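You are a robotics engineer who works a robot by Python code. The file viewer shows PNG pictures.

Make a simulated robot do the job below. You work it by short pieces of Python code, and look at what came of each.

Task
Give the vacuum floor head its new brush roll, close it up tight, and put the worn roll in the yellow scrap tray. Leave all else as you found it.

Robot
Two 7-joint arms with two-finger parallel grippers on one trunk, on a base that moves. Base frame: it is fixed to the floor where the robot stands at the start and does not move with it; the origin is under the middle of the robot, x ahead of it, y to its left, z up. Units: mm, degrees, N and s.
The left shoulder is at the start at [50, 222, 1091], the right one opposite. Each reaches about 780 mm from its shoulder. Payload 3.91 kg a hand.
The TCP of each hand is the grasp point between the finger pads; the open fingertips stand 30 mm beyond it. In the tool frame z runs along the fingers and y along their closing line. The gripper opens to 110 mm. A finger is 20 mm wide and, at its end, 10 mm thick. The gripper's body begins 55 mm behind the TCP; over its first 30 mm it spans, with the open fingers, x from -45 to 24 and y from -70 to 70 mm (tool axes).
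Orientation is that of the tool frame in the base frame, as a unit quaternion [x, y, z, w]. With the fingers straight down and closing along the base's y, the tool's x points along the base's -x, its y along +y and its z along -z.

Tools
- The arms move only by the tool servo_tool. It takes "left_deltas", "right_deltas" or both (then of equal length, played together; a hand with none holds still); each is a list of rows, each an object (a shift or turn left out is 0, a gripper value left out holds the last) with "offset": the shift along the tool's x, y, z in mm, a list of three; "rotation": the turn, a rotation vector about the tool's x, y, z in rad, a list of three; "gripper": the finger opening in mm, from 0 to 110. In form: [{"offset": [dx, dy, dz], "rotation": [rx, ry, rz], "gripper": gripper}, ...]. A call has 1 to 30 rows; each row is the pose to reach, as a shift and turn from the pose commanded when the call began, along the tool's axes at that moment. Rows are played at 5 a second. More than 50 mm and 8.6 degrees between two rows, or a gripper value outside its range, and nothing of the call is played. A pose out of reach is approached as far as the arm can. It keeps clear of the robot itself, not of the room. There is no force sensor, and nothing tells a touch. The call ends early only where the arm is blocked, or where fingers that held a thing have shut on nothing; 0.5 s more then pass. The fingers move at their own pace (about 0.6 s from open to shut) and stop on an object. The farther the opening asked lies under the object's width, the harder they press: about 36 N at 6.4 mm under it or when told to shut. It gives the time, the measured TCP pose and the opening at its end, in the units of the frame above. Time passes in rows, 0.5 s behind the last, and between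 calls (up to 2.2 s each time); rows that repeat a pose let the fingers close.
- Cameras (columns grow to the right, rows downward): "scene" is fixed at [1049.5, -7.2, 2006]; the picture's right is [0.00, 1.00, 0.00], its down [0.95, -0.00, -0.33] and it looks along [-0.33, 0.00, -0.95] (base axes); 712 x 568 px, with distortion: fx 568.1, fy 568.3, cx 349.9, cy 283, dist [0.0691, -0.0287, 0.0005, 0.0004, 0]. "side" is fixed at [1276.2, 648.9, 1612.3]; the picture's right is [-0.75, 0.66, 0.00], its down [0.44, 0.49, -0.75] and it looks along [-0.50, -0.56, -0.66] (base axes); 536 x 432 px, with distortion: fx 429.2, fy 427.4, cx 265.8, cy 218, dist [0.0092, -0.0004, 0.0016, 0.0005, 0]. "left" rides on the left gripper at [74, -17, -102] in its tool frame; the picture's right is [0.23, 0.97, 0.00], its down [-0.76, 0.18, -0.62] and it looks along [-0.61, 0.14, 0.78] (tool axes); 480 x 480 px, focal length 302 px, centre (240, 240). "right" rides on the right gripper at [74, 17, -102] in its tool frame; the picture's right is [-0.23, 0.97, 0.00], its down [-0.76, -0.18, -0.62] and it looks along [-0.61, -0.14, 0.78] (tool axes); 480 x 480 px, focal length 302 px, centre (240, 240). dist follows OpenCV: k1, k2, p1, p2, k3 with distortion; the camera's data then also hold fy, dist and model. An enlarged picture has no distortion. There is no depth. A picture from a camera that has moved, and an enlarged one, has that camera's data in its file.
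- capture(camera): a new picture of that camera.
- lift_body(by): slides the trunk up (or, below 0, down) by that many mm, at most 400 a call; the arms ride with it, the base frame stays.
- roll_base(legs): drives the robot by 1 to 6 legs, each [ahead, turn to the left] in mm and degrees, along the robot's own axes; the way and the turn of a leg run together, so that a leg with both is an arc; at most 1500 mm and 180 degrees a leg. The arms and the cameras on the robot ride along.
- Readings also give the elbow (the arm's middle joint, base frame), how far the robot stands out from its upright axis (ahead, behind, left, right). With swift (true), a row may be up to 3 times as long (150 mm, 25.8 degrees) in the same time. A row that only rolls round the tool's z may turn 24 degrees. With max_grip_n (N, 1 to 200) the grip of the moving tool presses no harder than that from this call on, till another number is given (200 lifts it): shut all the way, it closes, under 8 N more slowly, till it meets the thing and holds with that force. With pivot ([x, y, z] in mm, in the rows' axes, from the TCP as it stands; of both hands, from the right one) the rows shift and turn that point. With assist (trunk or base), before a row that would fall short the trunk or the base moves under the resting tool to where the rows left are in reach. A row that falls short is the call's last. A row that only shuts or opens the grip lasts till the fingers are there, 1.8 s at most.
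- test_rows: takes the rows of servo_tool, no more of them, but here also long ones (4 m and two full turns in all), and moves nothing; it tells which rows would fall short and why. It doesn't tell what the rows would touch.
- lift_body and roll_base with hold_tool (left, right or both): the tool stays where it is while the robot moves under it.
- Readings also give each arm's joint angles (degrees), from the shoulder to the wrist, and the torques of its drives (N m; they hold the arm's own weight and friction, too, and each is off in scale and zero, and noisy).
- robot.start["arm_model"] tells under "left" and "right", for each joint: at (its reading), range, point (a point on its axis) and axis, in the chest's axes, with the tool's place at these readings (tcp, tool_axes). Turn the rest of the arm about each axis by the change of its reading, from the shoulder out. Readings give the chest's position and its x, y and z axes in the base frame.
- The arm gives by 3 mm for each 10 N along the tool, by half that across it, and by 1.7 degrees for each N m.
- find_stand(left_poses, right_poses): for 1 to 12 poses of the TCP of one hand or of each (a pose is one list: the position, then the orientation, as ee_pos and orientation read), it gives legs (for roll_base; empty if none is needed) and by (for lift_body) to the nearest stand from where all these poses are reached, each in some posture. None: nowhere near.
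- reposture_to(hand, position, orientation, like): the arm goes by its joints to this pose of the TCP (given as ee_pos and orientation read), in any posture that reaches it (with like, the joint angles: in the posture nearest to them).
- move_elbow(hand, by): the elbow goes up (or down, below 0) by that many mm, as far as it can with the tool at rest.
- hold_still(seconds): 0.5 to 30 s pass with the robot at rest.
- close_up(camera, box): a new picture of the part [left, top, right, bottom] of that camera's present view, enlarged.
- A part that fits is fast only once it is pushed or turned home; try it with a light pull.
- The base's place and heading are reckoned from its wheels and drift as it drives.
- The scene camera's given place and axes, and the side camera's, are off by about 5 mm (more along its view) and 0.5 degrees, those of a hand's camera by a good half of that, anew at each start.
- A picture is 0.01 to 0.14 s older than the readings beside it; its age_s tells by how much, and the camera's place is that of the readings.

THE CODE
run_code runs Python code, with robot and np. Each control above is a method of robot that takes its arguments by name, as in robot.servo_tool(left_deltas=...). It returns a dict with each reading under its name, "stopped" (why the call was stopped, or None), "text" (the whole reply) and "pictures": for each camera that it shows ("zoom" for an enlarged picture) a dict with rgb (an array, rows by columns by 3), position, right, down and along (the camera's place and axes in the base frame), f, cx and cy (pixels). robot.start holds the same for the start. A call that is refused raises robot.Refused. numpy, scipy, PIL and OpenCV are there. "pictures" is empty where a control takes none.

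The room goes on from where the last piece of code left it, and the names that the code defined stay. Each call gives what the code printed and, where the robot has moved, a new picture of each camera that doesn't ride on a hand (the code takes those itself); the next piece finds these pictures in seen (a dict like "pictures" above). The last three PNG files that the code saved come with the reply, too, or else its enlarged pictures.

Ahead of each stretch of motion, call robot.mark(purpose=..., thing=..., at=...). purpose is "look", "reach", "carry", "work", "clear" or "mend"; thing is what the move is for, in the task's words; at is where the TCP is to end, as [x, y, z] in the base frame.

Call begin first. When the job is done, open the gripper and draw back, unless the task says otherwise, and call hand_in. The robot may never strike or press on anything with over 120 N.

Request:
begin()

```text
The code runs in /workdir/runs/start0.
time: 0.0
left_ee_pos: [486.4, 233.7, 1095.9]
left_orientation: [-0.001, 1.0, 0.0, 0.0]
left_gripper_width: 109.8
left_joint angles: [109.5, 39.7, -82.7, 78.5, -78.4, 112.1, -137.8]
left_joint torques: [11.25, -1.24, 7.76, -0.56, 0.12, -0.03, -0.05]
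left_elbow: [277.5, 395.7, 1176.0]
right_ee_pos: [372.6, -536.5, 1081.7]
right_orientation: [0.0, 1.0, 0.0, 0.0]
right_gripper_width: 110.1
right_joint angles: [114.0, 3.0, 83.7, 76.7, 67.6, 99.8, 97.1]
right_joint torques: [11.56, -1.97, -5.88, -1.44, 0.03, 0.01, 0.09]
right_elbow: [319.6, -256.1, 1214.8]
trunk travel left (down, up): [-333.0, 150.0]
robot x, y, heading: [3.2, 0.8, 0.0]
stands out: [535.0, 293.0, 463.0, 606.0]
chest position: [0.9, 0.1, 1091.0]
chest axes: [[1.0, 0.0, 0.0], [0.0, 1.0, 0.0], [0.0, 0.0, 1.0]]
at 0 s; pictures: scene, side
```

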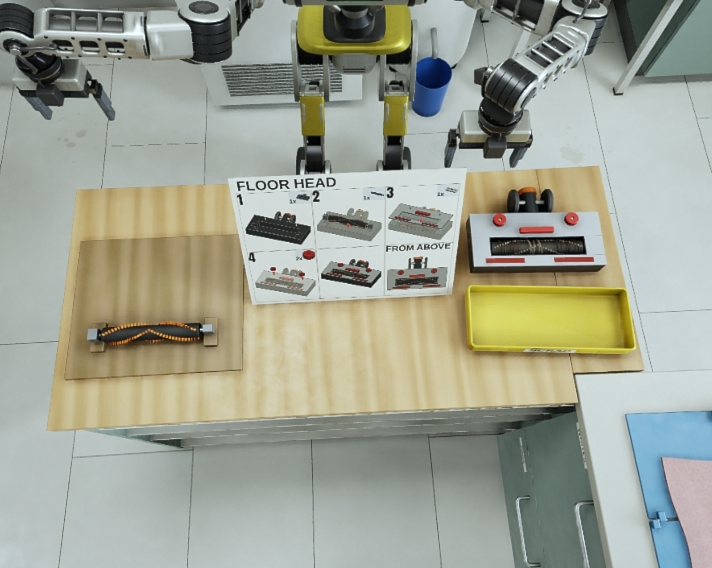

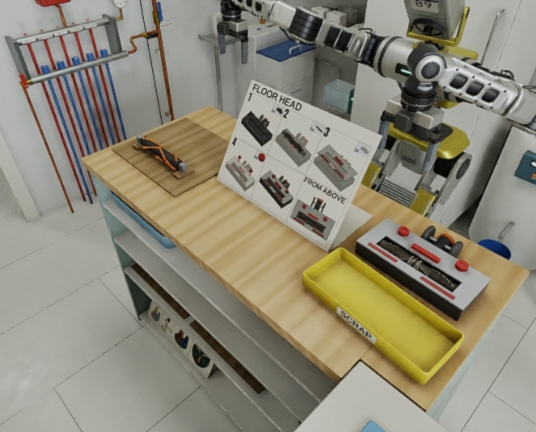

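```python
from PIL import Image
import cv2
def save(p,name):
    Image.fromarray(p['rgb']).save(name)
r=robot.close_up(camera='scene',box=[222,160,472,310]); save(r['pictures']['zoom'],'a.png'); print(r['text'])
r=robot.close_up(camera='scene',box=[455,170,625,290]); save(r['pictures']['zoom'],'b.png'); zs_head=r['pictures']['zoom']
r=robot.close_up(camera='side',box=[345,205,505,335]); save(r['pictures']['zoom'],'c.png'); zd_head=r['pictures']['zoom']
print({k:v for k,v in zd_head.items() if k!='rgb'}, zd_head['rgb'].shape)
print(robot.start.keys()); print(robot.start['arm_model'])
```

```text
2.86 times; it has an f, cx and cy of its own
{'position': array([1276.2,  648.9, 1612.3]), 'right': array([-0.7475,  0.6643,  0.    ]), 'down': array([ 0.4378,  0.4927, -0.752 ]), 'along': array([-0.4996, -0.5622, -0.6591]), 'f': 1428.2, 'cx': -260.1, 'cy': 43.9, 'age_s': 0.018} (434, 536, 3)
dict_keys(['stopped', 'text', 'time', 'left_ee_pos', 'left_orientation', 'left_gripper_width', 'left_joint angles', 'left_joint torques', 'left_elbow', 'right_ee_pos', 'right_orientation', 'right_gripper_width', 'right_joint angles', 'right_joint torques', 'right_elbow', 'trunk travel left (down, up)', 'robot x, y, heading', 'stands out', 'chest position', 'chest axes', 'pictures', 'arm_model'])
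{'left': {'at': [109.53, 39.67, -82.73, 78.51, -78.35, 112.05, -137.79], 'range': [[-66.0, 170.0], [-23.0, 147.0], [-147.0, 147.0], [2.0, 144.0], [-164.0, 164.0], [-115.0, 115.0], [-172.0, 172.0]], 'point': [[50.0, 157.8, 0.0], [50.0, 222.2, 0.0], [114.8, 279.2, 23.0], [277.0, 396.9, 83.2], [352.4, 355.2, 121.5], [487.1, 233.6, 195.1], [487.1, 233.6, 140.1]], 'axis': [[0.0, -1.0, 0.0], [-0.3343, 0.0, 0.9425], [-0.7255, -0.6383, -0.2573], [0.4078, -0.0975, -0.9079], [-0.6878, 0.6212, -0.3756], [0.6705, 0.7419, -0.0008], [0.0004, 0.0008, 1.0]], 'slides': [False, False, False, False, False, False, False], 'tcp': [487.0, 233.5, 5.1], 'tool_axes': [[-1.0, -0.0018, 0.0004], [-0.0018, 1.0, -0.0008], [-0.0004, -0.0008, -1.0]]}, 'right': {'at': [113.99, 2.96, 83.67, 76.66, 67.57, 99.84, 97.08], 'range': [[-66.0, 170.0], [-23.0, 147.0], [-147.0, 147.0], [2.0, 144.0], [-164.0, 164.0], [-115.0, 115.0], [-172.0, 172.0]], 'point': [[50.0, -157.8, 0.0], [50.0, -222.2, 0.0], [131.5, -226.9, 36.2], [319.7, -257.5, 122.4], [349.1, -344.0, 145.7], [372.8, -535.5, 179.3], [372.8, -535.5, 124.3]], 'axis': [[0.0, -1.0, 0.0], [0.4065, 0.0, -0.9136], [0.9124, -0.0517, 0.406], [0.3988, -0.1101, -0.9104], [0.1213, -0.9777, 0.1713], [0.9924, 0.1232, 0.0007], [0.0007, -0.0003, -1.0]], 'slides': [False, False, False, False, False, False, False], 'tcp': [372.9, -535.5, -10.7], 'tool_axes': [[-1.0, 0.0001, -0.0007], [0.0001, 1.0, -0.0003], [0.0007, -0.0003, -1.0]]}}
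at 0 s; pictures: a.png, b.png, c.png
```

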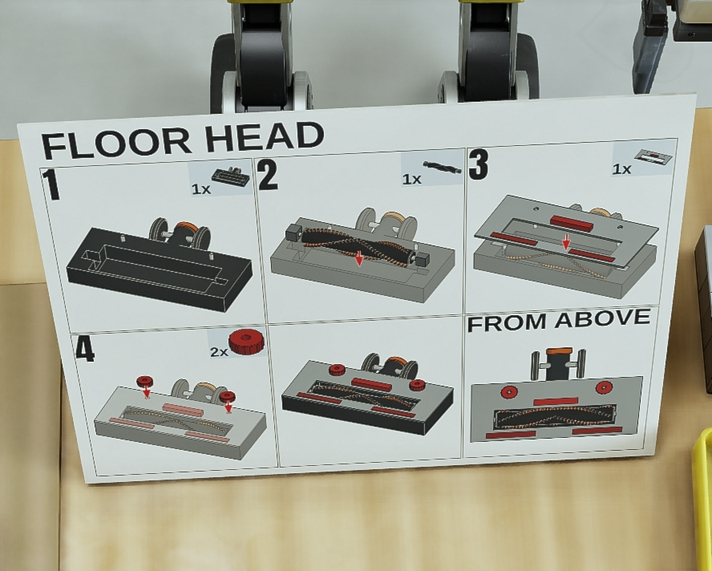

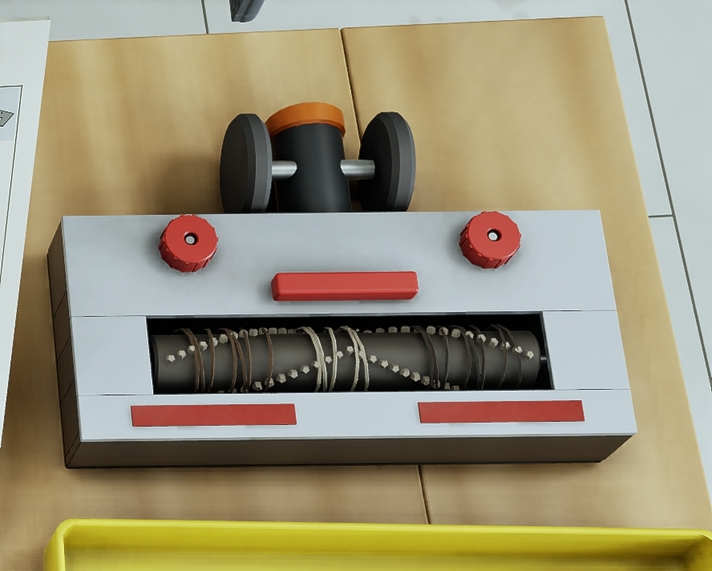

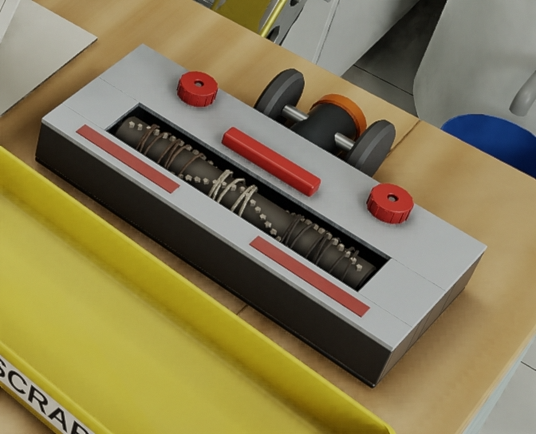

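```python
r=robot.close_up(camera='scene',box=[232,185,392,255]); save(r['pictures']['zoom'],'a.png'); print(r['text'])
r=robot.close_up(camera='scene',box=[305,180,395,255]); save(r['pictures']['zoom'],'b.png'); 
r=robot.close_up(camera='scene',box=[232,185,322,255]); save(r['pictures']['zoom'],'c.png'); 
```

```text
4.46 times; it has an f, cx and cy of its own
at 0 s; pictures: a.png, b.png, c.png
```

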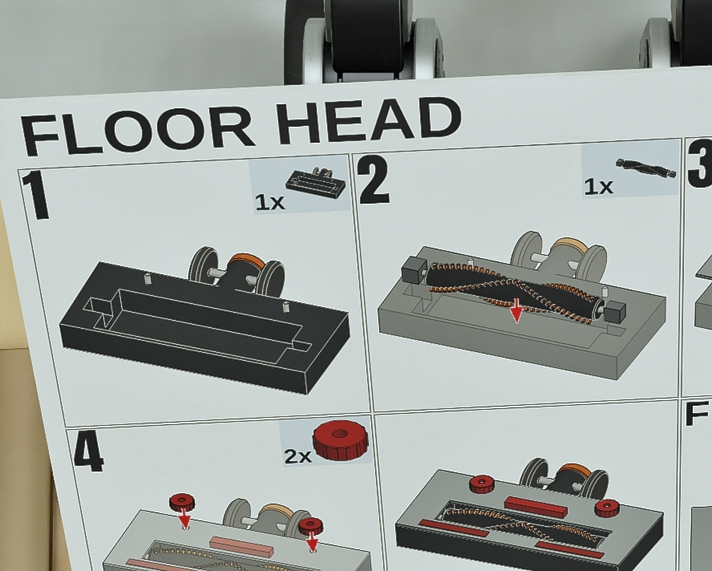

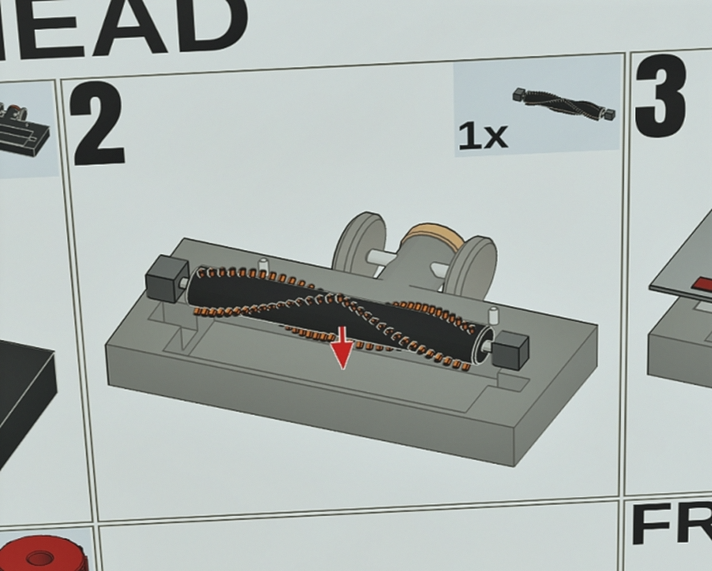

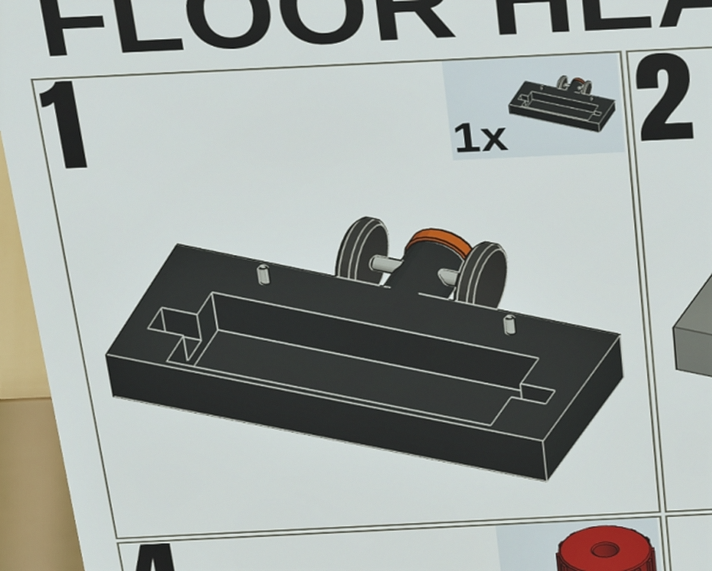

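```python
r=robot.close_up(camera='scene',box=[380,180,470,250]); save(r['pictures']['zoom'],'a.png'); print(r['text'])
r=robot.close_up(camera='scene',box=[240,240,390,305]); save(r['pictures']['zoom'],'b.png'); 
r=robot.close_up(camera='scene',box=[378,238,463,303]); save(r['pictures']['zoom'],'c.png'); 
```

```text
7.94 times; it has an f, cx and cy of its own
at 0 s; pictures: a.png, b.png, c.png
```

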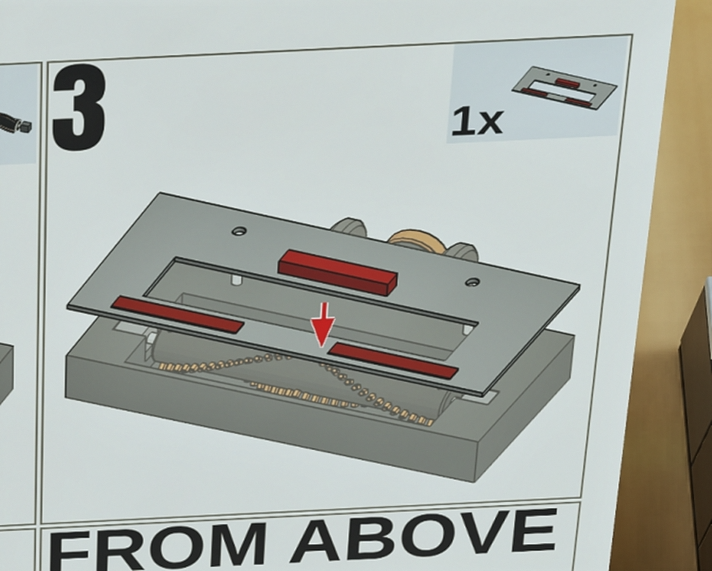

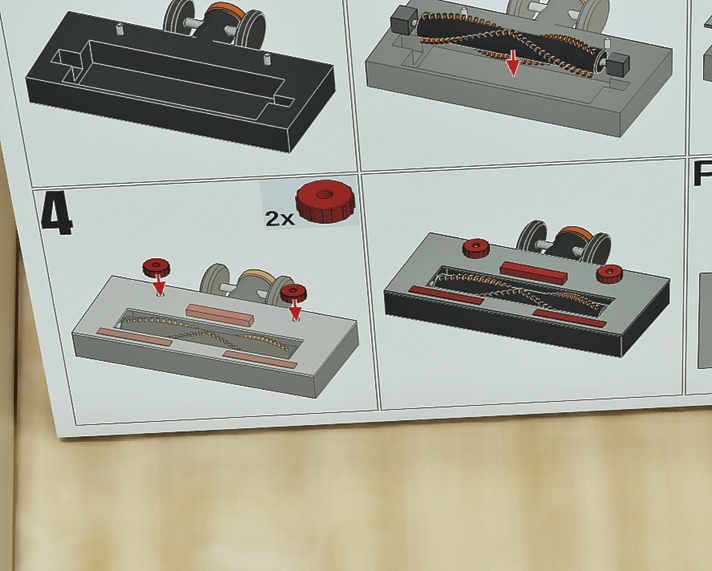

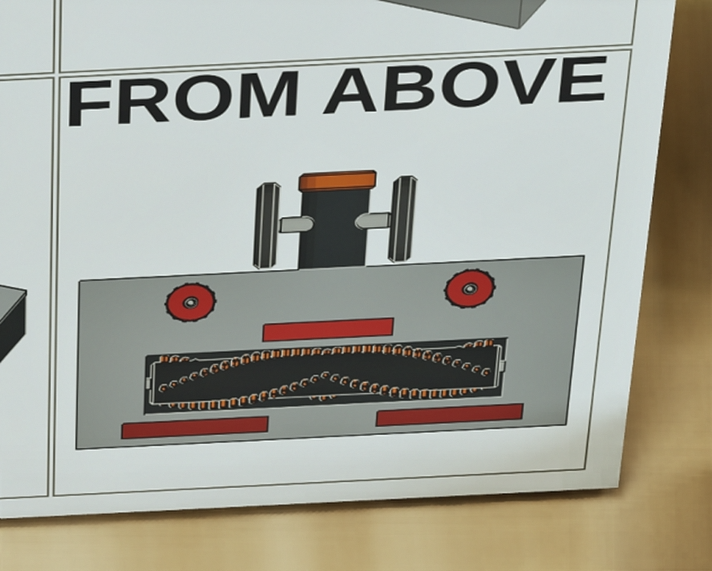

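```python
r=robot.close_up(camera='scene',box=[78,285,228,385]); save(r['pictures']['zoom'],'a.png'); print(r['text']); zs_new=r['pictures']['zoom']
r=robot.close_up(camera='side',box=[115,115,210,195]); save(r['pictures']['zoom'],'b.png'); zd_new=r['pictures']['zoom']
r=robot.close_up(camera='side',box=[205,65,536,400]); save(r['pictures']['zoom'],'c.png'); zd_all=r['pictures']['zoom']
```

```text
4.84 times; it has an f, cx and cy of its own
at 0 s; pictures: a.png, b.png, c.png
```

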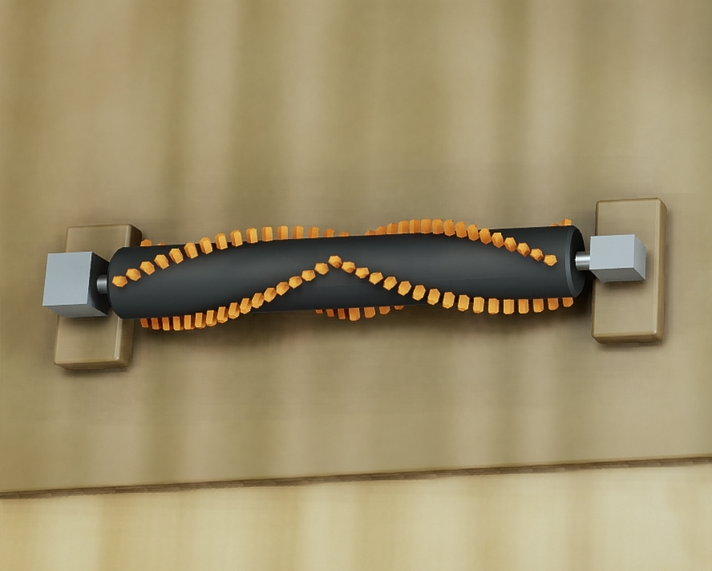

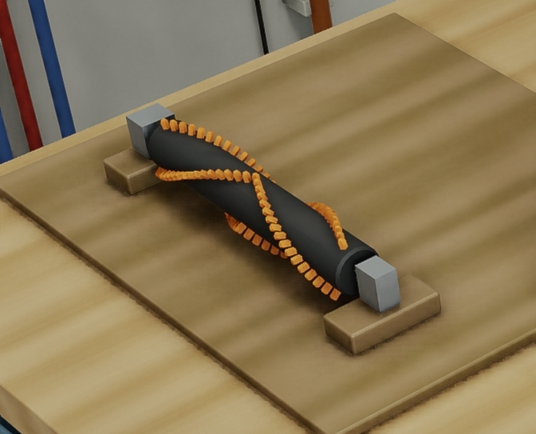

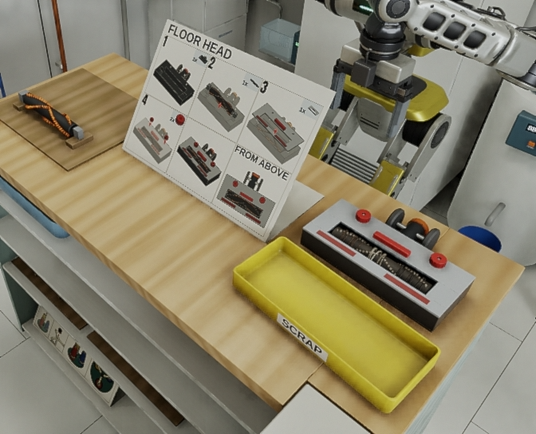

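```python
from scipy.spatial.transform import Rotation as R
np.set_printoptions(precision=1,suppress=True)
def ray(p,u,v):
    if 'dist' in p and p.get('dist') is not None:
        K=np.array([[p['f'],0,p['cx']],[0,p.get('fy',p['f']),p['cy']],[0,0,1]])
        x,y=cv2.undistortPoints(np.array([[[u,v]]],float),K,np.array(p['dist'],float))[0,0]
    else:
        x=(u-p['cx'])/p['f']; y=(v-p['cy'])/p['f']
    d=np.array(p['along'])+x*np.array(p['right'])+y*np.array(p['down'])
    return np.array(p['position'],float), d/np.linalg.norm(d)
def tri(*obs):
    A=np.zeros((3,3));b=np.zeros(3);rs=[]
    for p,u,v in obs:
        o,d=ray(p,u,v);M=np.eye(3)-np.outer(d,d);A+=M;b+=M@o;rs.append((o,M))
    X=np.linalg.solve(A,b)
    return X,[round(float(np.linalg.norm(M@(X-o))),1) for o,M in rs]
def onz(p,u,v,z):
    o,d=ray(p,u,v); return o+d*(z-o[2])/d[2]
def proj(p,X):
    d=np.array(X,float)-np.array(p['position']); z=d@p['along']
    x=d@p['right']/z; y=d@p['down']/z
    if 'dist' in p and p.get('dist') is not None:
        k1,k2,p1,p2,k3=p['dist'];r2=x*x+y*y;c=1+k1*r2+k2*r2*r2
        x,y=x*c+2*p1*x*y+p2*(r2+2*x*x), y*c+p1*(r2+2*y*y)+2*p2*x*y
    return np.array([p['cx']+p['f']*x,p['cy']+p.get('fy',p['f'])*y])
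S0=robot.start['pictures']['scene'];D0=robot.start['pictures']['side']
print({k:v for k,v in S0.items() if k!='rgb'})
pts={'plate near -y':((63,216),(142,44)),'plate near +y':((600,210),(487,246)),'plate far +y':((636,432),(389,348)),'plate far -y':((81,439),(42,119)),
'nutA':((190,238),(198,83)),'nutB':((494,235),(392,197)),
'bottom far +y':((600,462),(376,387)),'bottom far -y':((66,467),(36,160)),
'win near -y':((146,316),(140,103)),'win near +y':((542,311),(391,258)),'win far +y':((553,389),(360,291)),'win far -y':((152,394),(106,129))}
for k,(a,b) in pts.items(): print(k,tri((zs_head,*a),(zd_head,*b)))
pts={'small top far +y':((634,267),(375,279)),'small top near +y':((634,235),(396,269)),'small top near -y':((591,236),(377,256)),'small top far -y':((589,269),(355,265)),
'big top far -y':((42,305),(126,116)),'big top near -y':((48,253),(159,102)),'support far +y top':((657,332),(352,333)),'support near +y top':((660,199),(438,291)),'support far +y bot':((664,342),(355,355))}
for k,(a,b) in pts.items(): print(k,tri((zs_new,*a),(zd_new,*b)))
pts={'sheet top -y':((228,178),(251,80)),'sheet top +y':((466,168),(381,135)),'sheet bot +y':((452,294),(328,250)),'sheet bot -y':((252,304),(217,179)),
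'tray near -y':((469,286),(340,247)),'tray far -y':((471,348),(302,273)),'tray far +y':((636,350),(424,376)),'tray near +y':((626,288),(464,335)),
'table near +y':((599,166),(529,271)),'table far -y':((47,430),(81,158)),'table near -y':((77,189),(211,107))}
for k,(a,b) in pts.items(): print(k,tri((S0,*a),(D0,*b)))
for h in ['left','right']:
    r=robot.capture(camera=h); save(r['pictures'][h],h+'.png'); globals()[h+'0']=r['pictures'][h]
    print({k:v for k,v in r['pictures'][h].items() if k!='rgb'})
```

```text
{'position': array([1049.5,   -7.2, 2006. ]), 'right': array([0., 1., 0.]), 'down': array([ 0.9, -0. , -0.3]), 'along': array([-0.3,  0. , -0.9]), 'f': 568.1, 'cx': 349.9, 'cy': 283.0, 'fy': 568.3, 'dist': array([ 0.1, -0. ,  0. ,  0. ,  0. ]), 'model': 'radial', 'age_s': 0.018}
plate near -y (array([517.7, 248.5, 908.6]), [0.4, 0.4])
plate near +y (array([515.7, 516. , 910.1]), [0.3, 0.3])
plate far +y (array([634.5, 516.1, 909.2]), [1.2, 1.2])
plate far -y (array([635.4, 249.4, 907. ]), [0.0, 0.0])
nutA (array([535.4, 307.4, 920.5]), [0.3, 0.3])
nutB (array([534.7, 456.6, 921.6]), [0.2, 0.2])
bottom far +y (array([632.8, 517.3, 868. ]), [1.1, 1.1])
bottom far -y (array([634.7, 250.4, 865.8]), [0.1, 0.1])
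win near -y (array([571.2, 285.9, 908. ]), [0.1, 0.1])
win near +y (array([570. , 480.1, 909.2]), [0.3, 0.3])
win far +y (array([610.3, 480.6, 909.2]), [0.8, 0.8])
win far -y (array([611.8, 285.9, 908. ]), [0.9, 0.9])
small top far +y (array([ 772.4, -278.9,  909.8]), [0.6, 0.6])
small top near +y (array([ 758.6, -280. ,  909.4]), [0.4, 0.4])
small top near -y (array([ 759. , -297.8,  909. ]), [0.5, 0.5])
small top far -y (array([ 773.2, -297.3,  909.8]), [0.5, 0.5])
big top far -y (array([ 787.8, -519.3,  909.5]), [0.9, 0.9])
big top near -y (array([ 766. , -519.6,  910.3]), [0.7, 0.7])
support far +y top (array([ 794.6, -272.6,  888.4]), [0.4, 0.4])
support near +y top (array([ 737.3, -275.7,  887.6]), [0.5, 0.5])
support far +y bot (array([ 795.3, -272.6,  874.1]), [0.1, 0.1])
sheet top -y (array([ 556.2, -218.5, 1127.6]), [2.5, 2.5])
sheet top +y (array([ 536.2,  196.8, 1128.9]), [0.1, 0.1])
sheet bot +y (array([685. , 207.1, 876.1]), [0.6, 0.6])
sheet bot -y (array([ 704. , -210.4,  869.2]), [0.1, 0.1])
tray near -y (array([678.4, 236.5, 904.7]), [0.7, 0.7])
tray far -y (array([803.9, 232.9, 903.6]), [2.4, 2.4])
tray far +y (array([811.5, 546.2, 906. ]), [2.0, 2.0])
tray near +y (array([683.6, 548.9, 906.1]), [0.5, 0.5])
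table near +y (array([382.1, 553.7, 867.8]), [0.4, 0.4])
table far -y (array([ 953.1, -586.4,  866.9]), [0.5, 0.5])
table near -y (array([ 430.4, -615.6,  855.9]), [0.8, 0.8])
{'position': array([ 413.7,  216.2, 1198.4]), 'right': array([-0.2,  1. ,  0. ]), 'down': array([0.8, 0.2, 0.6]), 'along': array([ 0.6,  0.1, -0.8]), 'f': 302.5, 'cx': 240.0, 'cy': 240.0, 'age_s': 0.041}
{'position': array([ 299.1, -516.1, 1181.9]), 'right': array([ 0.2,  1. , -0. ]), 'down': array([ 0.8, -0.2,  0.6]), 'along': array([ 0.6, -0.1, -0.8]), 'f': 302.5, 'cx': 240.0, 'cy': 240.0, 'age_s': 0.018}
at 0 s; pictures: left.png, right.png
```

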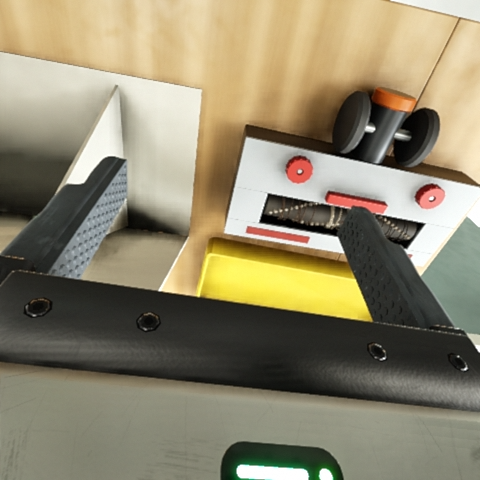

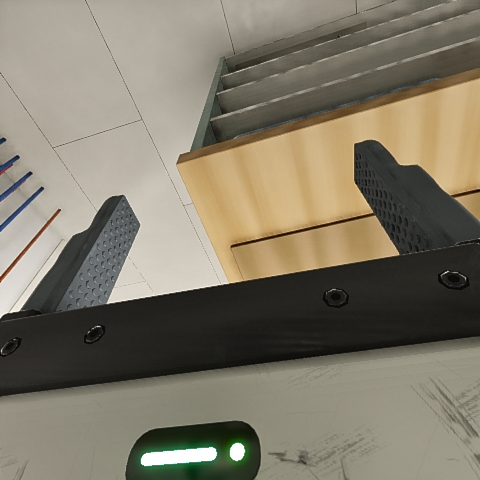

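```python
print('stand corner',onz(left0,201,89,869),onz(left0,0,52,869),onz(left0,190,236,869),'gusset',onz(left0,118,85,869))
print('table edge',onz(left0,388,0,867),onz(left0,479,24,867),onz(right0,177,163,867),onz(right0,479,79,867))
print('stand corner side',onz(zd_head,98,38,869))
print('mat',onz(right0,231,246,872),onz(S0,80,240,872),onz(S0,240,233,872),onz(S0,243,371,872),onz(S0,65,378,872))
print('nutA',tri((left0,299,170),(zs_head,190,238),(zd_head,198,83)),'nutB',tri((left0,431,195),(zs_head,494,235),(zd_head,392,197)))
r=robot.close_up(camera='scene',box=[260,0,480,185]); save(r['pictures']['zoom'],'a.png'); zs_base=r['pictures']['zoom']
r=robot.close_up(camera='side',box=[345,90,505,235]); save(r['pictures']['zoom'],'b.png'); zd_base=r['pictures']['zoom']
r=robot.close_up(camera='left',box=[215,70,480,300]); save(r['pictures']['zoom'],'c.png'); zl0=r['pictures']['zoom']
def qdown(yaw): # yaw about base z from the standard down pose
    return (R.from_euler('z',yaw,degrees=True)*R.from_quat([0,1,0,0]))
P=lambda p,yaw:list(map(float,p))+list(map(float,qdown(yaw).as_quat()))
for nm,kw in [('L head',dict(left_poses=[P([535,307,940],0),P([535,457,940],0),P([590,382,910],90)])),
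 ('L head+tray',dict(left_poses=[P([535,307,940],0),P([535,457,940],0),P([590,382,910],90),P([745,390,915],90)])),
 ('R new',dict(right_poses=[P([770,-400,920],90)])),
 ('L new',dict(left_poses=[P([770,-400,920],90)])),
 ('R head',dict(right_poses=[P([590,382,910],90)])),
 ('both',dict(left_poses=[P([535,307,940],0),P([535,457,940],0),P([590,382,910],90),P([745,390,915],90)],right_poses=[P([770,-400,920],90)]))]:
    print(nm,robot.find_stand(**kw)['text'])
```

```text
stand corner [490.8 194.7 869. ] [502.5   7.8 869. ] [678.  207.9 869. ] gusset [506.  114.3 869. ]
table edge [385.2 340.2 867. ] [381.7 428.2 867. ] [ 421.9 -616.8  867. ] [ 407.  -312.5  867. ]
stand corner side [495.7 198.3 869. ]
mat [ 547.3 -586.7  872. ] [ 560.2 -582.7  872. ] [ 543.8 -244.2  872. ] [ 844.3 -220.   872. ] [ 854.8 -566.8  872. ]
nutA (array([532.3, 306.5, 916.4]), [1.7, 2.4, 1.1]) nutB (array([529. , 456.6, 914.1]), [2.5, 3.8, 2.4])
L head legs: [[0.0, 45.0], [106.1, 0.0], [0.0, -45.0]]
by: 0.0
L head+tray legs: [[0.0, 63.4], [167.7, 0.0], [0.0, -93.4]]
by: 0.0
R new legs: [[0.0, -76.0], [309.2, 0.0], [0.0, 136.0]]
by: 0.0
L new legs: [[0.0, -80.5], [456.2, 0.0], [0.0, 20.5]]
by: 0.0
R head legs: [[0.0, 78.7], [382.4, 0.0], [0.0, -63.7]]
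by: 0.0
both legs: None
by: None
at 0 s; pictures: scene, side, a.png, b.png, c.png
```

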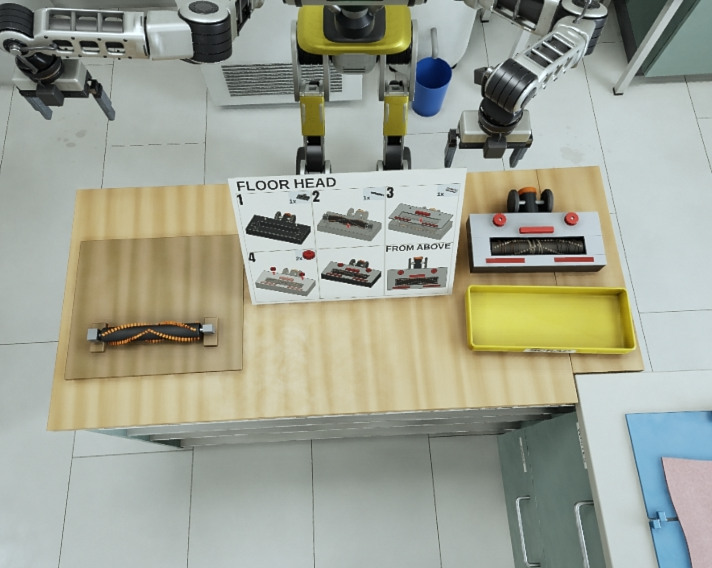

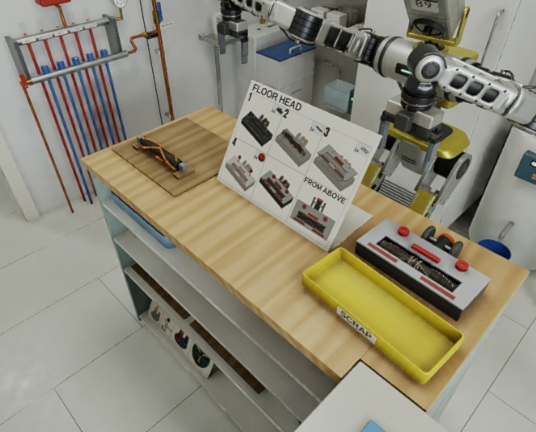

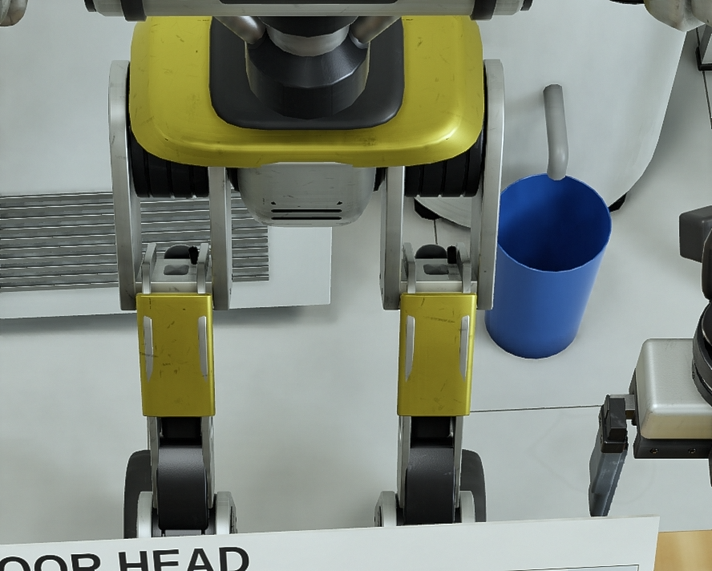

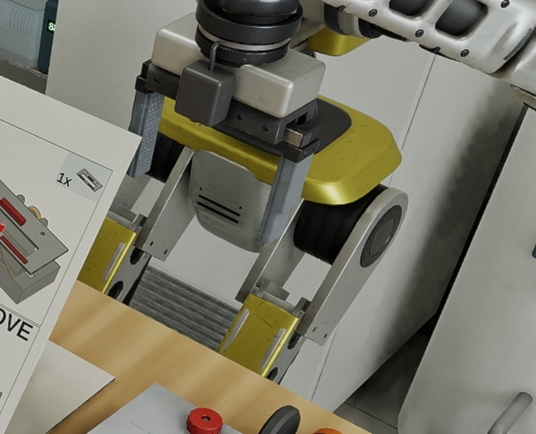

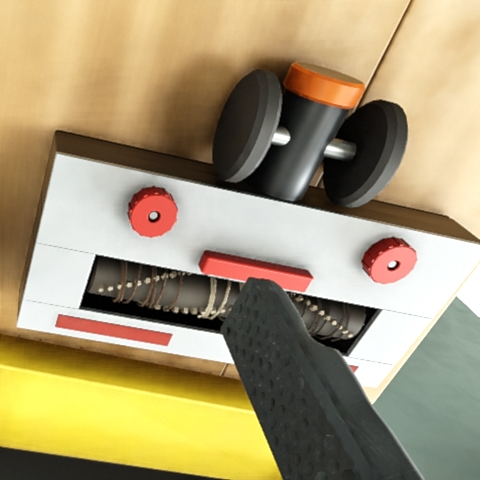

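```python
a=tri((zs_base,400,295),(zd_base,253,293));b=tri((zs_base,476,295),(zd_base,298,318));c=tri((zs_base,212,296),(zd_base,135,233));print(a,b,c)
print('plate end',tri((zs_base,488,310),(zd_base,318,344)))
def ony(p,u,v,y):
    o,d=ray(p,u,v); return o+d*(y-o[1])/d[1]
e=ony(zd_base,268,378,b[0][1]); print('thigh pt',e)
e2=ony(zd_base,219,349,a[0][1]); print('thigh pt',e2)
d=(e-b[0])/np.linalg.norm(e-b[0])+(e2-a[0])/np.linalg.norm(e2-a[0]); d/=np.linalg.norm(d); print(d*100)
for t in [100,150,200,250,300,350,400]: print(t,b[0]+t*d,proj(zs_base,b[0]+t*d))
print('bucket',onz(S0,428,112,0),'unit',onz(S0,215,105,0),onz(S0,360,99,0),'leg',onz(S0,618,93,0))
print('wheel',onz(zs_base,473,452,100),onz(zs_base,473,452,180))
r=robot.close_up(camera='scene',box=[485,195,525,235]); save(r['pictures']['zoom'],'a.png'); zs_A=r['pictures']['zoom']
r=robot.close_up(camera='side',box=[440,245,490,290]); save(r['pictures']['zoom'],'b.png'); zd_B=r['pictures']['zoom']
r=robot.close_up(camera='left',box=[265,135,335,205]); save(r['pictures']['zoom'],'c.png'); zl_A=r['pictures']['zoom']
```

```text
(array([ 41.2,  91.8, 672.4]), [2.1, 2.1]) (array([ 46.8, 157.7, 676.7]), [0.1, 0.1]) (array([ 48.9, -76.3, 678.3]), [0.4, 0.4])
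plate end (array([ 24.6, 177. , 633.7]), [6.0, 6.0])
thigh pt [ 76.1 157.7 600.1]
thigh pt [ 85.   91.8 609.5]
[ 46.8  -0.  -88.4]
100 [ 93.6 157.7 588.3] [468.6 398. ]
150 [117.  157.7 544.1] [465.2 446.4]
200 [140.4 157.7 500. ] [461.8 493. ]
250 [163.8 157.7 455.8] [458.6 537.7]
300 [187.2 157.7 411.6] [455.5 580.6]
350 [210.6 157.7 367.4] [452.6 622. ]
400 [234.  157.7 323.2] [449.7 661.9]
bucket [-387.2  319.9    0. ] unit [-422.2 -561.6   -0. ] [-452.3   39.4    0. ] leg [-467.3 1104.4    0. ]
wheel [-158.5  217.1  100. ] [-107.8  207.7  180. ]
at 0 s; pictures: a.png, b.png, c.png
```

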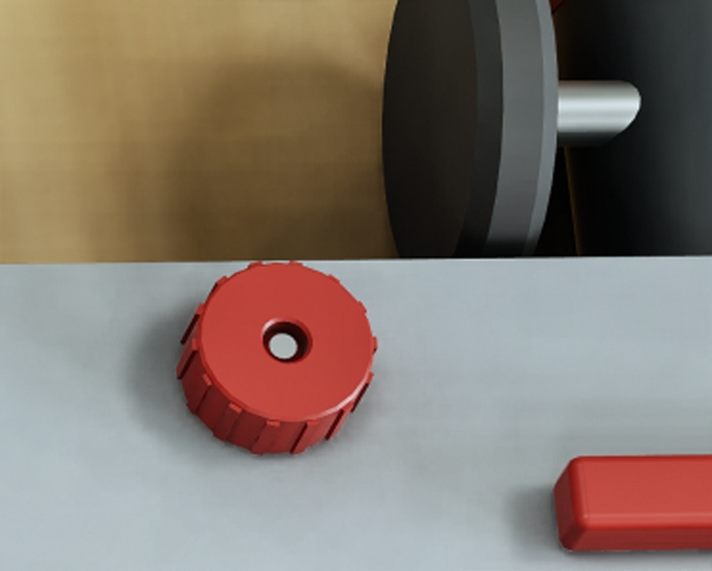

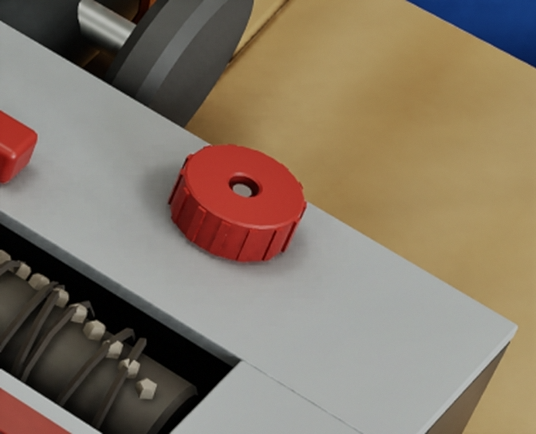

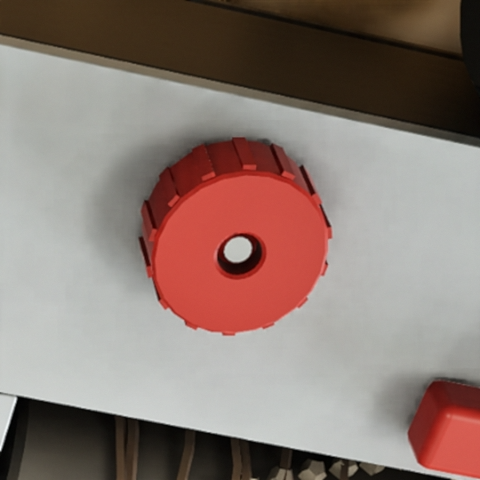

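```python
r=robot.close_up(camera='scene',box=[430,50,570,175]); save(r['pictures']['zoom'],'a.png'); zs_g=r['pictures']['zoom']
r=robot.close_up(camera='scene',box=[0,10,140,130]); save(r['pictures']['zoom'],'b.png'); zs_gr=r['pictures']['zoom']
r=robot.close_up(camera='side',box=[190,0,280,72]); save(r['pictures']['zoom'],'c.png'); zd_gr=r['pictures']['zoom']
print(proj(zs_g,left0['position']),proj(zs_gr,right0['position']),proj(zd_gr,right0['position']))
tl=np.array(robot.start['left_ee_pos'])
for s in (-1,1): print(proj(zs_g,tl+[0,s*55,-30]),proj(zd_base,tl+[0,s*55,-30]),proj(left0,tl+[0,s*55,-30]))
print('nutA',tri((zs_A,287,340),(zl_A,241,255)),tri((zs_A,284,346),(zl_A,237.5,249)))
print('diam',np.linalg.norm(onz(zs_A,199,340,918)-onz(zs_A,375,340,918)),np.linalg.norm(onz(zl_A,155,255,916)-onz(zl_A,327,255,916)))
print('grip',tri((zs_head,278,272),(zd_head,231,126)),tri((zs_head,417,270),(zd_head,321,179)),tri((zs_head,418,290),(zd_head,311,188)),tri((zs_head,279,292),(zd_head,222,134)))
print('wheel top',tri((zs_head,262,165),(zd_head,283,76)),onz(zs_head,272,168,905))
```

```text
[269.3 147.2] [307.3 112.7] [373.5  90.8]
[121.4 508. ] [143.7 174. ] [126.8 167.9]
[390.5 507.3] [264.  232.9] [342.9 212.8]
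nutA (array([533.2, 308.3, 916.2]), [1.1, 1.1]) (array([533.3, 308.2, 914.2]), [1.3, 1.3])
diam 25.870656124965844 25.412430117317435
grip (array([554.4, 348.3, 920.4]), [1.0, 1.0]) (array([553.2, 416.7, 920.4]), [0.6, 0.6]) (array([563.4, 416.3, 918.8]), [0.9, 0.9]) (array([564.5, 348.2, 919.2]), [1.0, 1.0])
wheel top (array([497. , 346.2, 928.7]), [2.8, 2.8]) [489.2 356.8 905. ]
at 0 s; pictures: a.png, b.png, c.png
```

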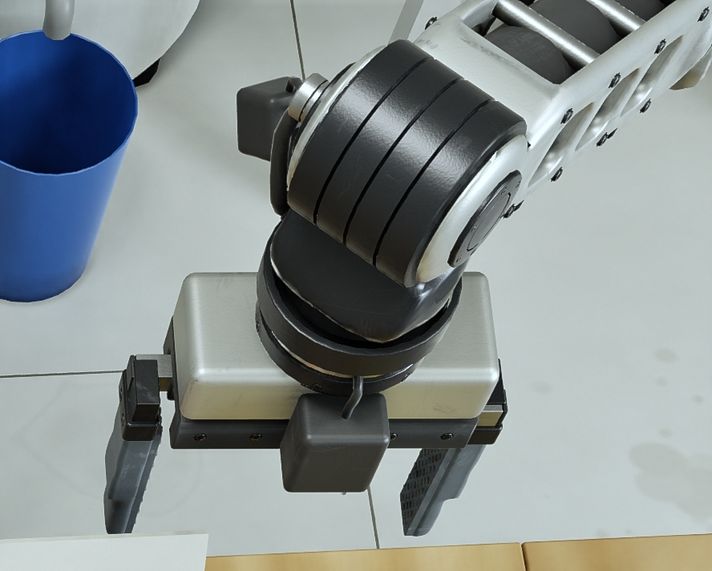

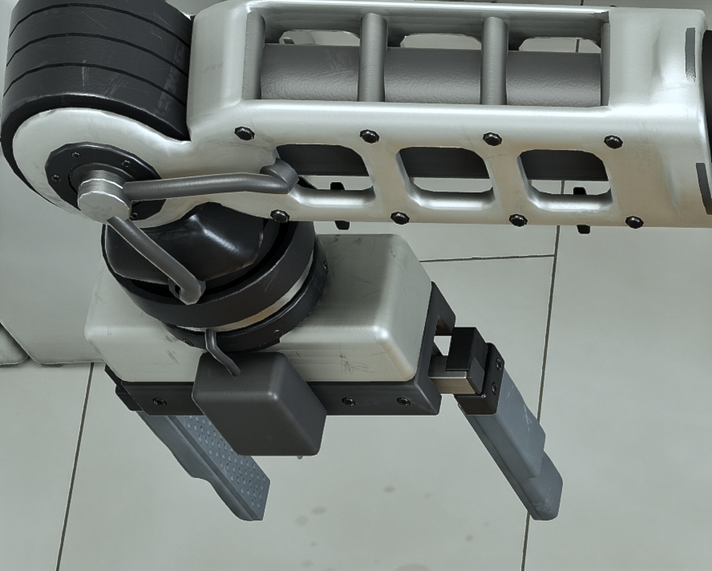

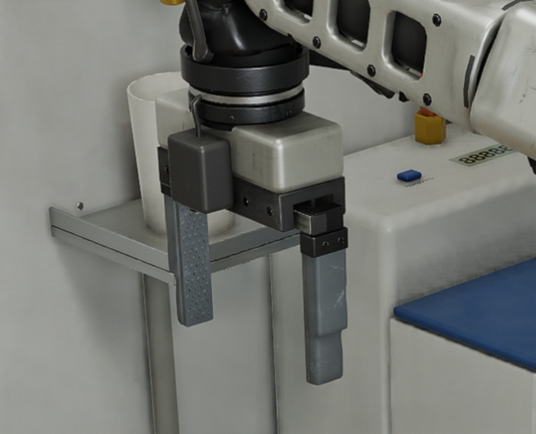

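```python
from scipy.optimize import least_squares
AM=robot.start['arm_model']
def fk(h,q,all=False):
    m=AM[h];Rm=np.eye(3);t=np.zeros(3);pts=[]
    for i in range(7):
        p=np.array(m['point'][i]);a=np.array(m['axis'][i]);a=a/np.linalg.norm(a)
        pts.append(Rm@p+t)
        Ri=R.from_rotvec(a*np.radians(q[i]-m['at'][i])).as_matrix()
        t=Rm@(p-Ri@p)+t;Rm=Rm@Ri
    T=Rm@np.array(m['tcp'])+t;O=Rm@np.array(m['tool_axes']).T
    return (T,O,pts) if all else (T,O)
def ik(h,p,O,chest,head=0,q0=None,w=0.02):
    Rz=R.from_euler('z',head,degrees=True).as_matrix()
    pl=Rz.T@(np.array(p,float)-chest);Ol=Rz.T@O
    rg=np.array(AM[h]['range']);q0=np.clip(np.array(q0 if q0 is not None else AM[h]['at'],float),rg[:,0]+2.1,rg[:,1]-2.1)
    def f(q):
        T,Oq=fk(h,q); return np.r_[T-pl,200*R.from_matrix(Oq@Ol.T).as_rotvec(),w*(q-q0)[:6]]
    best=None
    for j7 in (q0[6],-120,0,120):
        qq=q0.copy();qq[6]=j7
        s=least_squares(f,qq,bounds=(rg[:,0]+2,rg[:,1]-2));e=np.linalg.norm(s.fun[:6])
        if best is None or e<best[0]-0.2: best=(e,s.x)
        if e<0.3:break
    return round(best[0],1),best[1],Rz@fk(h,best[1],True)[2][3]+chest
def ori(yaw=0,pitch=0,roll=0):
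    # down pose turned by yaw about z; then fingers tilted toward +x by pitch; then toward +y by roll
    return (R.from_euler('x',roll,degrees=True)*R.from_euler('y',-pitch,degrees=True)*qdown(yaw)).as_matrix()
for cz in (1091,1170):
  ch=np.array([130,0,cz]);print(cz)
  for nm,h,p,O in [('A',"left",[533,307,937],ori(0)),('B',"left",[533,457,937],ori(20)),('grip',"left",[558,382,937],ori(90)),('grip',"left",[558,382,937],ori(-90)),
   ('park',"left",[410,170,900],ori(90)),('park',"left",[410,170,900],ori(-90)),('roll',"left",[590,382,910],ori(-90)),('tray',"left",[740,390,920],ori(-90,15)),('tray up',"left",[740,390,980],ori(-90,15)),
   ('new',"right",[760,-430,920],ori(90,22)),('new',"right",[760,-430,920],ori(-90,22)),('new up',"right",[740,-430,1000],ori(90,22)),
   ('hoR',"right",[440,-60,1200],ori(90,22)),('hoL',"left",[440,40,1200],ori(-90,0))]:
    print(nm,*ik(h,p,O,ch))
```

```text
1091
A 0.0 [  95.8   67.7  -90.   111.   -86.    94.2 -136.5] [ 310.9  489.9 1104.3]
B 0.0 [  97.6   80.   -92.1   94.9  -88.2   95.3 -145. ] [ 251.   511.8 1099.8]
grip 0.0 [ 96.2  71.1 -90.9  98.7 -87.3  94.6 -62.4] [ 294.5  497.4 1103.1]
grip 0.0 [ 96.2  71.1 -90.9  98.7 -87.3  94.6 117.7] [ 294.5  497.4 1103.1]
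park 0.0 [ 90.4  55.3 -90.6 140.5 -90.1  89.6  -4.8] [ 366.1  455.3 1091.9]
park 0.1 [ 139.7   36.4 -143.6  140.5  -75.3   50.6  170. ] [ 351.8  389.1 1268.7]
roll 0.0 [ 92.7  65.7 -92.   90.7 -88.9  90.5 115. ] [ 320.5  485.3 1097. ]
tray 0.0 [ 90.9  45.2 -89.   55.1 -93.   77.  100.1] [ 403.8  419.4 1094.9]
tray up 0.0 [ 97.2  43.9 -88.1  52.7 -92.3  83.8  98.8] [ 406.4  414.1 1120.3]
new 0.0 [ 96.3  -1.2 103.2  48.9  93.4  69.7  39.8] [ 476.6 -235.7 1119.3]
new 0.0 [  96.3   -1.2  103.2   48.9   93.4   69.7 -140.2] [ 476.6 -235.6 1119.3]
new up 0.0 [104.5  -3.9  99.4  55.   90.5  77.6  38.3] [ 469.6 -221.6 1162.6]
hoR 182.9 [168.  -21.  145.   78.6  47.1 109.7  64.1] [ 254.7 -126.4 1363.4]
hoL 0.0 [135.8  20.2 -85.8  91.9 -44.8 106.  170. ] [ 378.6  306.3 1297. ]
1170
A 0.0 [  87.7   67.5  -95.5  110.8  -93.6   83.1 -136.4] [ 312.2  489.5 1162.7]
B 0.0 [  89.7   79.8  -97.7   94.7  -90.7   82.1 -145. ] [ 252.4  511.5 1167. ]
grip 0.0 [ 88.2  70.9 -95.8  98.5 -91.7  82.7 -62.3] [ 295.9  497.  1164.3]
grip 0.0 [ 88.2  70.9 -95.8  98.5 -91.7  82.7 117.7] [ 295.9  497.  1164.3]
park 0.0 [  80.4   54.2 -100.2  137.6 -107.2   82.2   -4.8] [ 367.   451.9 1134.8]
park 0.0 [  55.2   53.3  -73.4  137.6 -112.5   96.6  170. ] [ 342.   449.3 1064.4]
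roll 0.0 [ 84.5  64.6 -95.7  89.1 -92.2  79.3 114.8] [ 324.9  482.5 1154.1]
tray 0.0 [ 82.7  44.1 -90.1  53.1 -93.6  67.8  99.7] [ 405.7  415.  1140.8]
tray up 0.0 [ 88.9  45.3 -89.3  55.1 -93.2  74.8 100.2] [ 403.7  419.5 1166. ]
new 0.0 [ 88.6   0.3 106.6  46.1  96.9  62.4  38.4] [ 477.2 -243.3 1156.8]
new 0.0 [  88.6    0.3  106.6   46.1   96.9   62.4 -141.6] [ 477.2 -243.2 1156.8]
new up 0.0 [ 97.5  -4.8 103.   58.2  95.3  70.4  34.1] [ 476.3 -216.8 1204.2]
hoR 195.0 [168.  -21.  145.  117.7  57.6  86.6  31.3] [ 254.7 -126.4 1442.4]
hoL 0.0 [136.4  23.1 -97.  105.5 -45.9  90.8 170. ] [ 375.8  320.8 1372.3]
at 0 s; pictures: none, as the robot has not moved
```

```python
print('pelvis front',tri((zs_base,372,168),(zd_base,268,187)),tri((zs_base,236,168),(zd_base,197,150)))
q0=np.array(AM['right']['at'])
ch=np.array([140,0,1211.])
for p,pit in [([740,-470,1000],26),([720,-470,1050],26),([760,-470,1100],26),([760,-470,1200],26)]:
  for seed in ([85,45,-90,45,90,-65,-95],[85,45,-50,45,60,-65,-95]):
    e,q1,el=ik('right',p,ori(90,pit),ch,q0=seed,w=0.05)
    T=np.array([fk('right',q0+(q1-q0)*s)[0]+ch for s in np.linspace(0,1,11)])
    d=T[-1]-T[0];d/=np.linalg.norm(d);dev=np.linalg.norm((T-T[0])-np.outer((T-T[0])@d,d),axis=1)
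    print(p,e,q1,el,'dev',dev.max().round(),T[5])
for x in (520,600,650):
  for z in (1190,):
    print(x,z,ik('right',[x-10,-47,z],ori(90,26),ch,q0=[100,20,-100,80,70,-80,-30],w=.05),ik('left',[x,48,z],ori(-90,0),ch,q0=[110,20,-100,80,-70,100,150],w=.05))
print('elbow-in')
for p in ([650,-170,1190],[700,-150,1190],[740,-130,1190],[600,-150,1190]):
  for roll in (0,25):
    print(p,roll,ik('right',p,ori(90,26,roll),ch,q0=[120,-20,140,60,60,70,90],w=.01),ik('left',np.array(p)+[10,95*np.cos(np.radians(roll)),95*np.sin(np.radians(roll))],ori(-90,0,roll),ch,q0=[110,0,-100,60,-70,100,150],w=.01)[:2])
```

```text
pelvis front (array([ 11.8,  61.1, 796.8]), [0.1, 0.1]) (array([  0.7, -49.3, 790.2]), [4.7, 4.7])
[740, -470, 1000] 0.0 [ 84.7  56.7 -89.2  58.7  88.4 -59.4 -87.7] [ 369.2 -460.  1194.4] dev 485.0 [ 507.2 -498.1 1720.6]
[740, -470, 1000] 0.0 [ 66.2  53.1 -53.6  58.7  69.2 -70.7 -90.2] [ 369.9 -450.6 1144.5] dev 418.0 [ 536.3 -589.5 1640.1]
[720, -470, 1050] 0.0 [ 90.2  61.8 -88.3  66.7  87.  -65.9 -84.6] [ 348.3 -475.  1212. ] dev 501.0 [ 447.6 -494.4 1742. ]
[720, -470, 1050] 0.0 [ 69.8  58.2 -53.8  66.7  71.1 -76.8 -86.8] [ 353.9 -466.8 1163.2] dev 429.0 [ 485.8 -586.1 1664.1]
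[760, -470, 1100] 0.0 [ 95.9  50.9 -87.6  49.   89.1 -71.8 -92. ] [ 392.1 -440.5 1232.6] dev 554.0 [ 514.5 -486.  1749.4]
[760, -470, 1100] 0.0 [ 80.8  47.2 -52.3  49.   66.  -82.4 -94.4] [ 402.9 -429.9 1188.7] dev 484.0 [ 545.2 -574.6 1676.2]
[760, -470, 1200] 0.0 [107.4  43.6 -87.6  36.2  89.2 -82.9 -97.5] [ 408.6 -413.  1280.1] dev 581.0 [ 532.7 -461.  1777.7]
[760, -470, 1200] 0.0 [ 96.3  40.6 -52.5  36.2  61.8 -91.6 -99.8] [ 423.5 -403.8 1248.8] dev 516.0 [ 558.1 -548.2 1716.2]
520 1190 (np.float64(0.0), array([116.8,  25.9, -84.4, 119.3,  93.5, -94.8,   3.5]), array([ 435.8, -334.6, 1337.1])) (np.float64(0.0), array([116.4,  23.4, -89.1,  99.3, -64.1,  97. , 167.7]), array([ 441.6,  322.3, 1336. ]))
600 1190 (np.float64(0.0), array([113.1,  24.3, -87.4, 104.1,  87.7, -92. , -10.3]), array([ 446.7, -326.6, 1321.2])) (np.float64(0.0), array([114.8,  17.4, -93.6,  79.3, -67.4,  98.2, 152.8]), array([ 453.7,  292.1, 1331.5]))
650 1190 (np.float64(0.0), array([110.9,  21.5, -88.3,  92.7,  85.3, -90. , -18.9]), array([ 455.2, -313. , 1313. ])) (np.float64(0.0), array([113.5,  11.2, -96.1,  63.1, -68.8,  99.2, 142.3]), array([ 462.1,  260.6, 1327. ]))
elbow-in
[650, -170, 1190] 0 (np.float64(77.0), array([143.1, -21. , 145. ,  82. ,  56.8,  69.6,  51.9]), array([ 372.3, -126.4, 1426.7])) (np.float64(0.0), array([111.6, -19.1, -97.7,  23.9, -68.1, 102.7, 134.1]))
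[650, -170, 1190] 25 (np.float64(34.1), array([145.5, -21. , 145. ,  95. ,  76.6,  72.5,  43.2]), array([ 363.2, -126.4, 1434.1])) (np.float64(49.2), array([115.4, -21. , -94.8,  30.9, -83.6, 113. , 136.6]))
[700, -150, 1190] 0 (np.float64(63.6), array([133.8, -21. , 145. ,  61.9,  50.9,  72.1,  68. ]), array([ 405. , -126.4, 1394.2])) (np.float64(19.5), array([108.3, -21. , -90.2,  11.7, -79.9, 101.5, 124. ]))
[700, -150, 1190] 25 (np.float64(28.8), array([138.3, -21. , 145. ,  80.5,  75.9,  71.3,  53.6]), array([ 389.7, -126.4, 1410.8])) (np.float64(63.4), array([112. , -21. , -90. ,  23.7, -95.2, 110.5, 128.1]))
[740, -130, 1190] 0 (np.float64(46.8), array([126.6, -21. , 145. ,  46.4,  45.6,  73.1,  80.2]), array([ 426.1, -126.4, 1366.1])) (np.float64(38.1), array([107.9, -19.9, -98.3,   7.8, -73.8,  97.2, 118.5]))
[740, -130, 1190] 25 (np.float64(20.8), array([132.7, -21. , 145. ,  68.3,  74.3,  69.2,  62.7]), array([ 408.4, -126.4, 1390.2])) (np.float64(76.1), array([110.7, -21. , -90.1,  18.1, -99.6, 106.3, 121.6]))
[600, -150, 1190] 0 (np.float64(107.0), array([149.9, -21. , 145. ,  95. ,  61. ,  72. ,  41.2]), array([ 345.8, -126.4, 1446.6])) (np.float64(0.0), array([114. ,  -2.9, -93.7,  58.3, -66.9,  98.4, 152.2]))
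[600, -150, 1190] 25 (np.float64(61.0), array([150.7, -21. , 145. , 105.4,  77.1,  76.9,  35.8]), array([ 342.2, -126.4, 1449. ])) (np.float64(17.7), array([ 123.5,  -21. , -111.1,   37.4,  -61.4,  113. ,  140.3]))
at 0 s; pictures: none, as the robot has not moved
```

```python
print('side panel foot',onz(right0,222,57,0))
for z in (800,900,1000): print('cabinet',onz(D0,262,52,z),onz(D0,283,58,z),onz(D0,199,37,z))
print('wall foot',onz(D0,0,262,0),onz(D0,35,220,0),onz(D0,90,200,0))
def drive(legs,s=(3.2,.8,0)):
    x,y,h=s
    for a,t in legs:
        for i in range(50):
            h+=t/100;x+=a/50*np.cos(np.radians(h));y+=a/50*np.sin(np.radians(h));h+=t/100
    return np.array([x,y,h])
legs=[[20,-48],[132,0],[20,33]];print(drive(legs))
ch=np.array([125,-115,1236.])
seed=[85,80,-105,80,-90,75,0]
for nm,hd,p,O in [('A',-15,[533,307,937],ori(20)),('B',-15,[533,457,937],ori(40)),('nutpark',-15,[470,505,897],ori(40)),('grip',-15,[558,382,937],ori(90)),('park',-15,[408,188,900],ori(90)),('park up',-15,[408,188,980],ori(90)),('roll',-15,[590,382,910],ori(90)),('tray',-15,[735,385,908],ori(90,18)),('new',-68,[770,-400,920],ori(90))]:
    print(nm,*ik('left',p,O,ch,hd,q0=seed))
r=robot.close_up(camera='side',box=[150,0,380,170]); save(r['pictures']['zoom'],'c.png')
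```

```text
side panel foot [ 435.3 -611.7    0. ]
cabinet [ -191.8 -1032.9   800. ] [-216.2 -900.9  800. ] [  -80.5 -1437.    800. ]
cabinet [ -11.1 -825.8  900. ] [ -32.5 -710.1  900. ] [   86.5 -1180.2   900. ]
cabinet [ 169.6 -618.8 1000. ] [ 151.3 -519.3 1000. ] [ 253.5 -923.4 1000. ]
wall foot [ 1290.7 -1371.7     0. ] [ 1041.2 -1582.8     0. ] [  730.7 -1548.6     0. ]
[ 126.1 -115.5  -15. ]
A 0.0 [  83.8  100.  -105.9  104.7  -94.7   68.5 -139.6] [ 275.6  381.6 1234.1]
B 0.0 [  84.8  100.  -108.1   74.5  -82.5   67.9 -152.1] [ 275.3  381.6 1232.8]
nutpark 0.0 [  85.1  104.3 -119.2   69.3  -75.3   59.  -164.4] [ 251.   384.2 1231.2]
grip 0.0 [  84.5   97.3 -106.2   86.5  -87.9   68.4  -86.3] [ 289.2  379.2 1232.2]
park 0.0 [  75.   103.1 -116.7  137.2 -120.7   60.6  -33.4] [ 258.1  383.7 1240.3]
park up 10.5 [  86.3  112.  -105.9  142.  -102.6   77.6  -43.9] [ 213.7  384.5 1236.6]
roll 0.0 [  81.2   88.8 -108.3   76.6  -83.4   63.6  -88.8] [ 330.7  367.6 1226. ]
tray 0.0 [  71.5   68.6  -97.6   45.2  -72.5   50.2 -102.8] [ 416.1  316.5 1193.3]
new 0.0 [  79.8   54.9 -100.7   51.9  -82.7   71.4  -25.6] [ 633.7 -161.6 1199.2]
at 0 s; pictures: c.png
```

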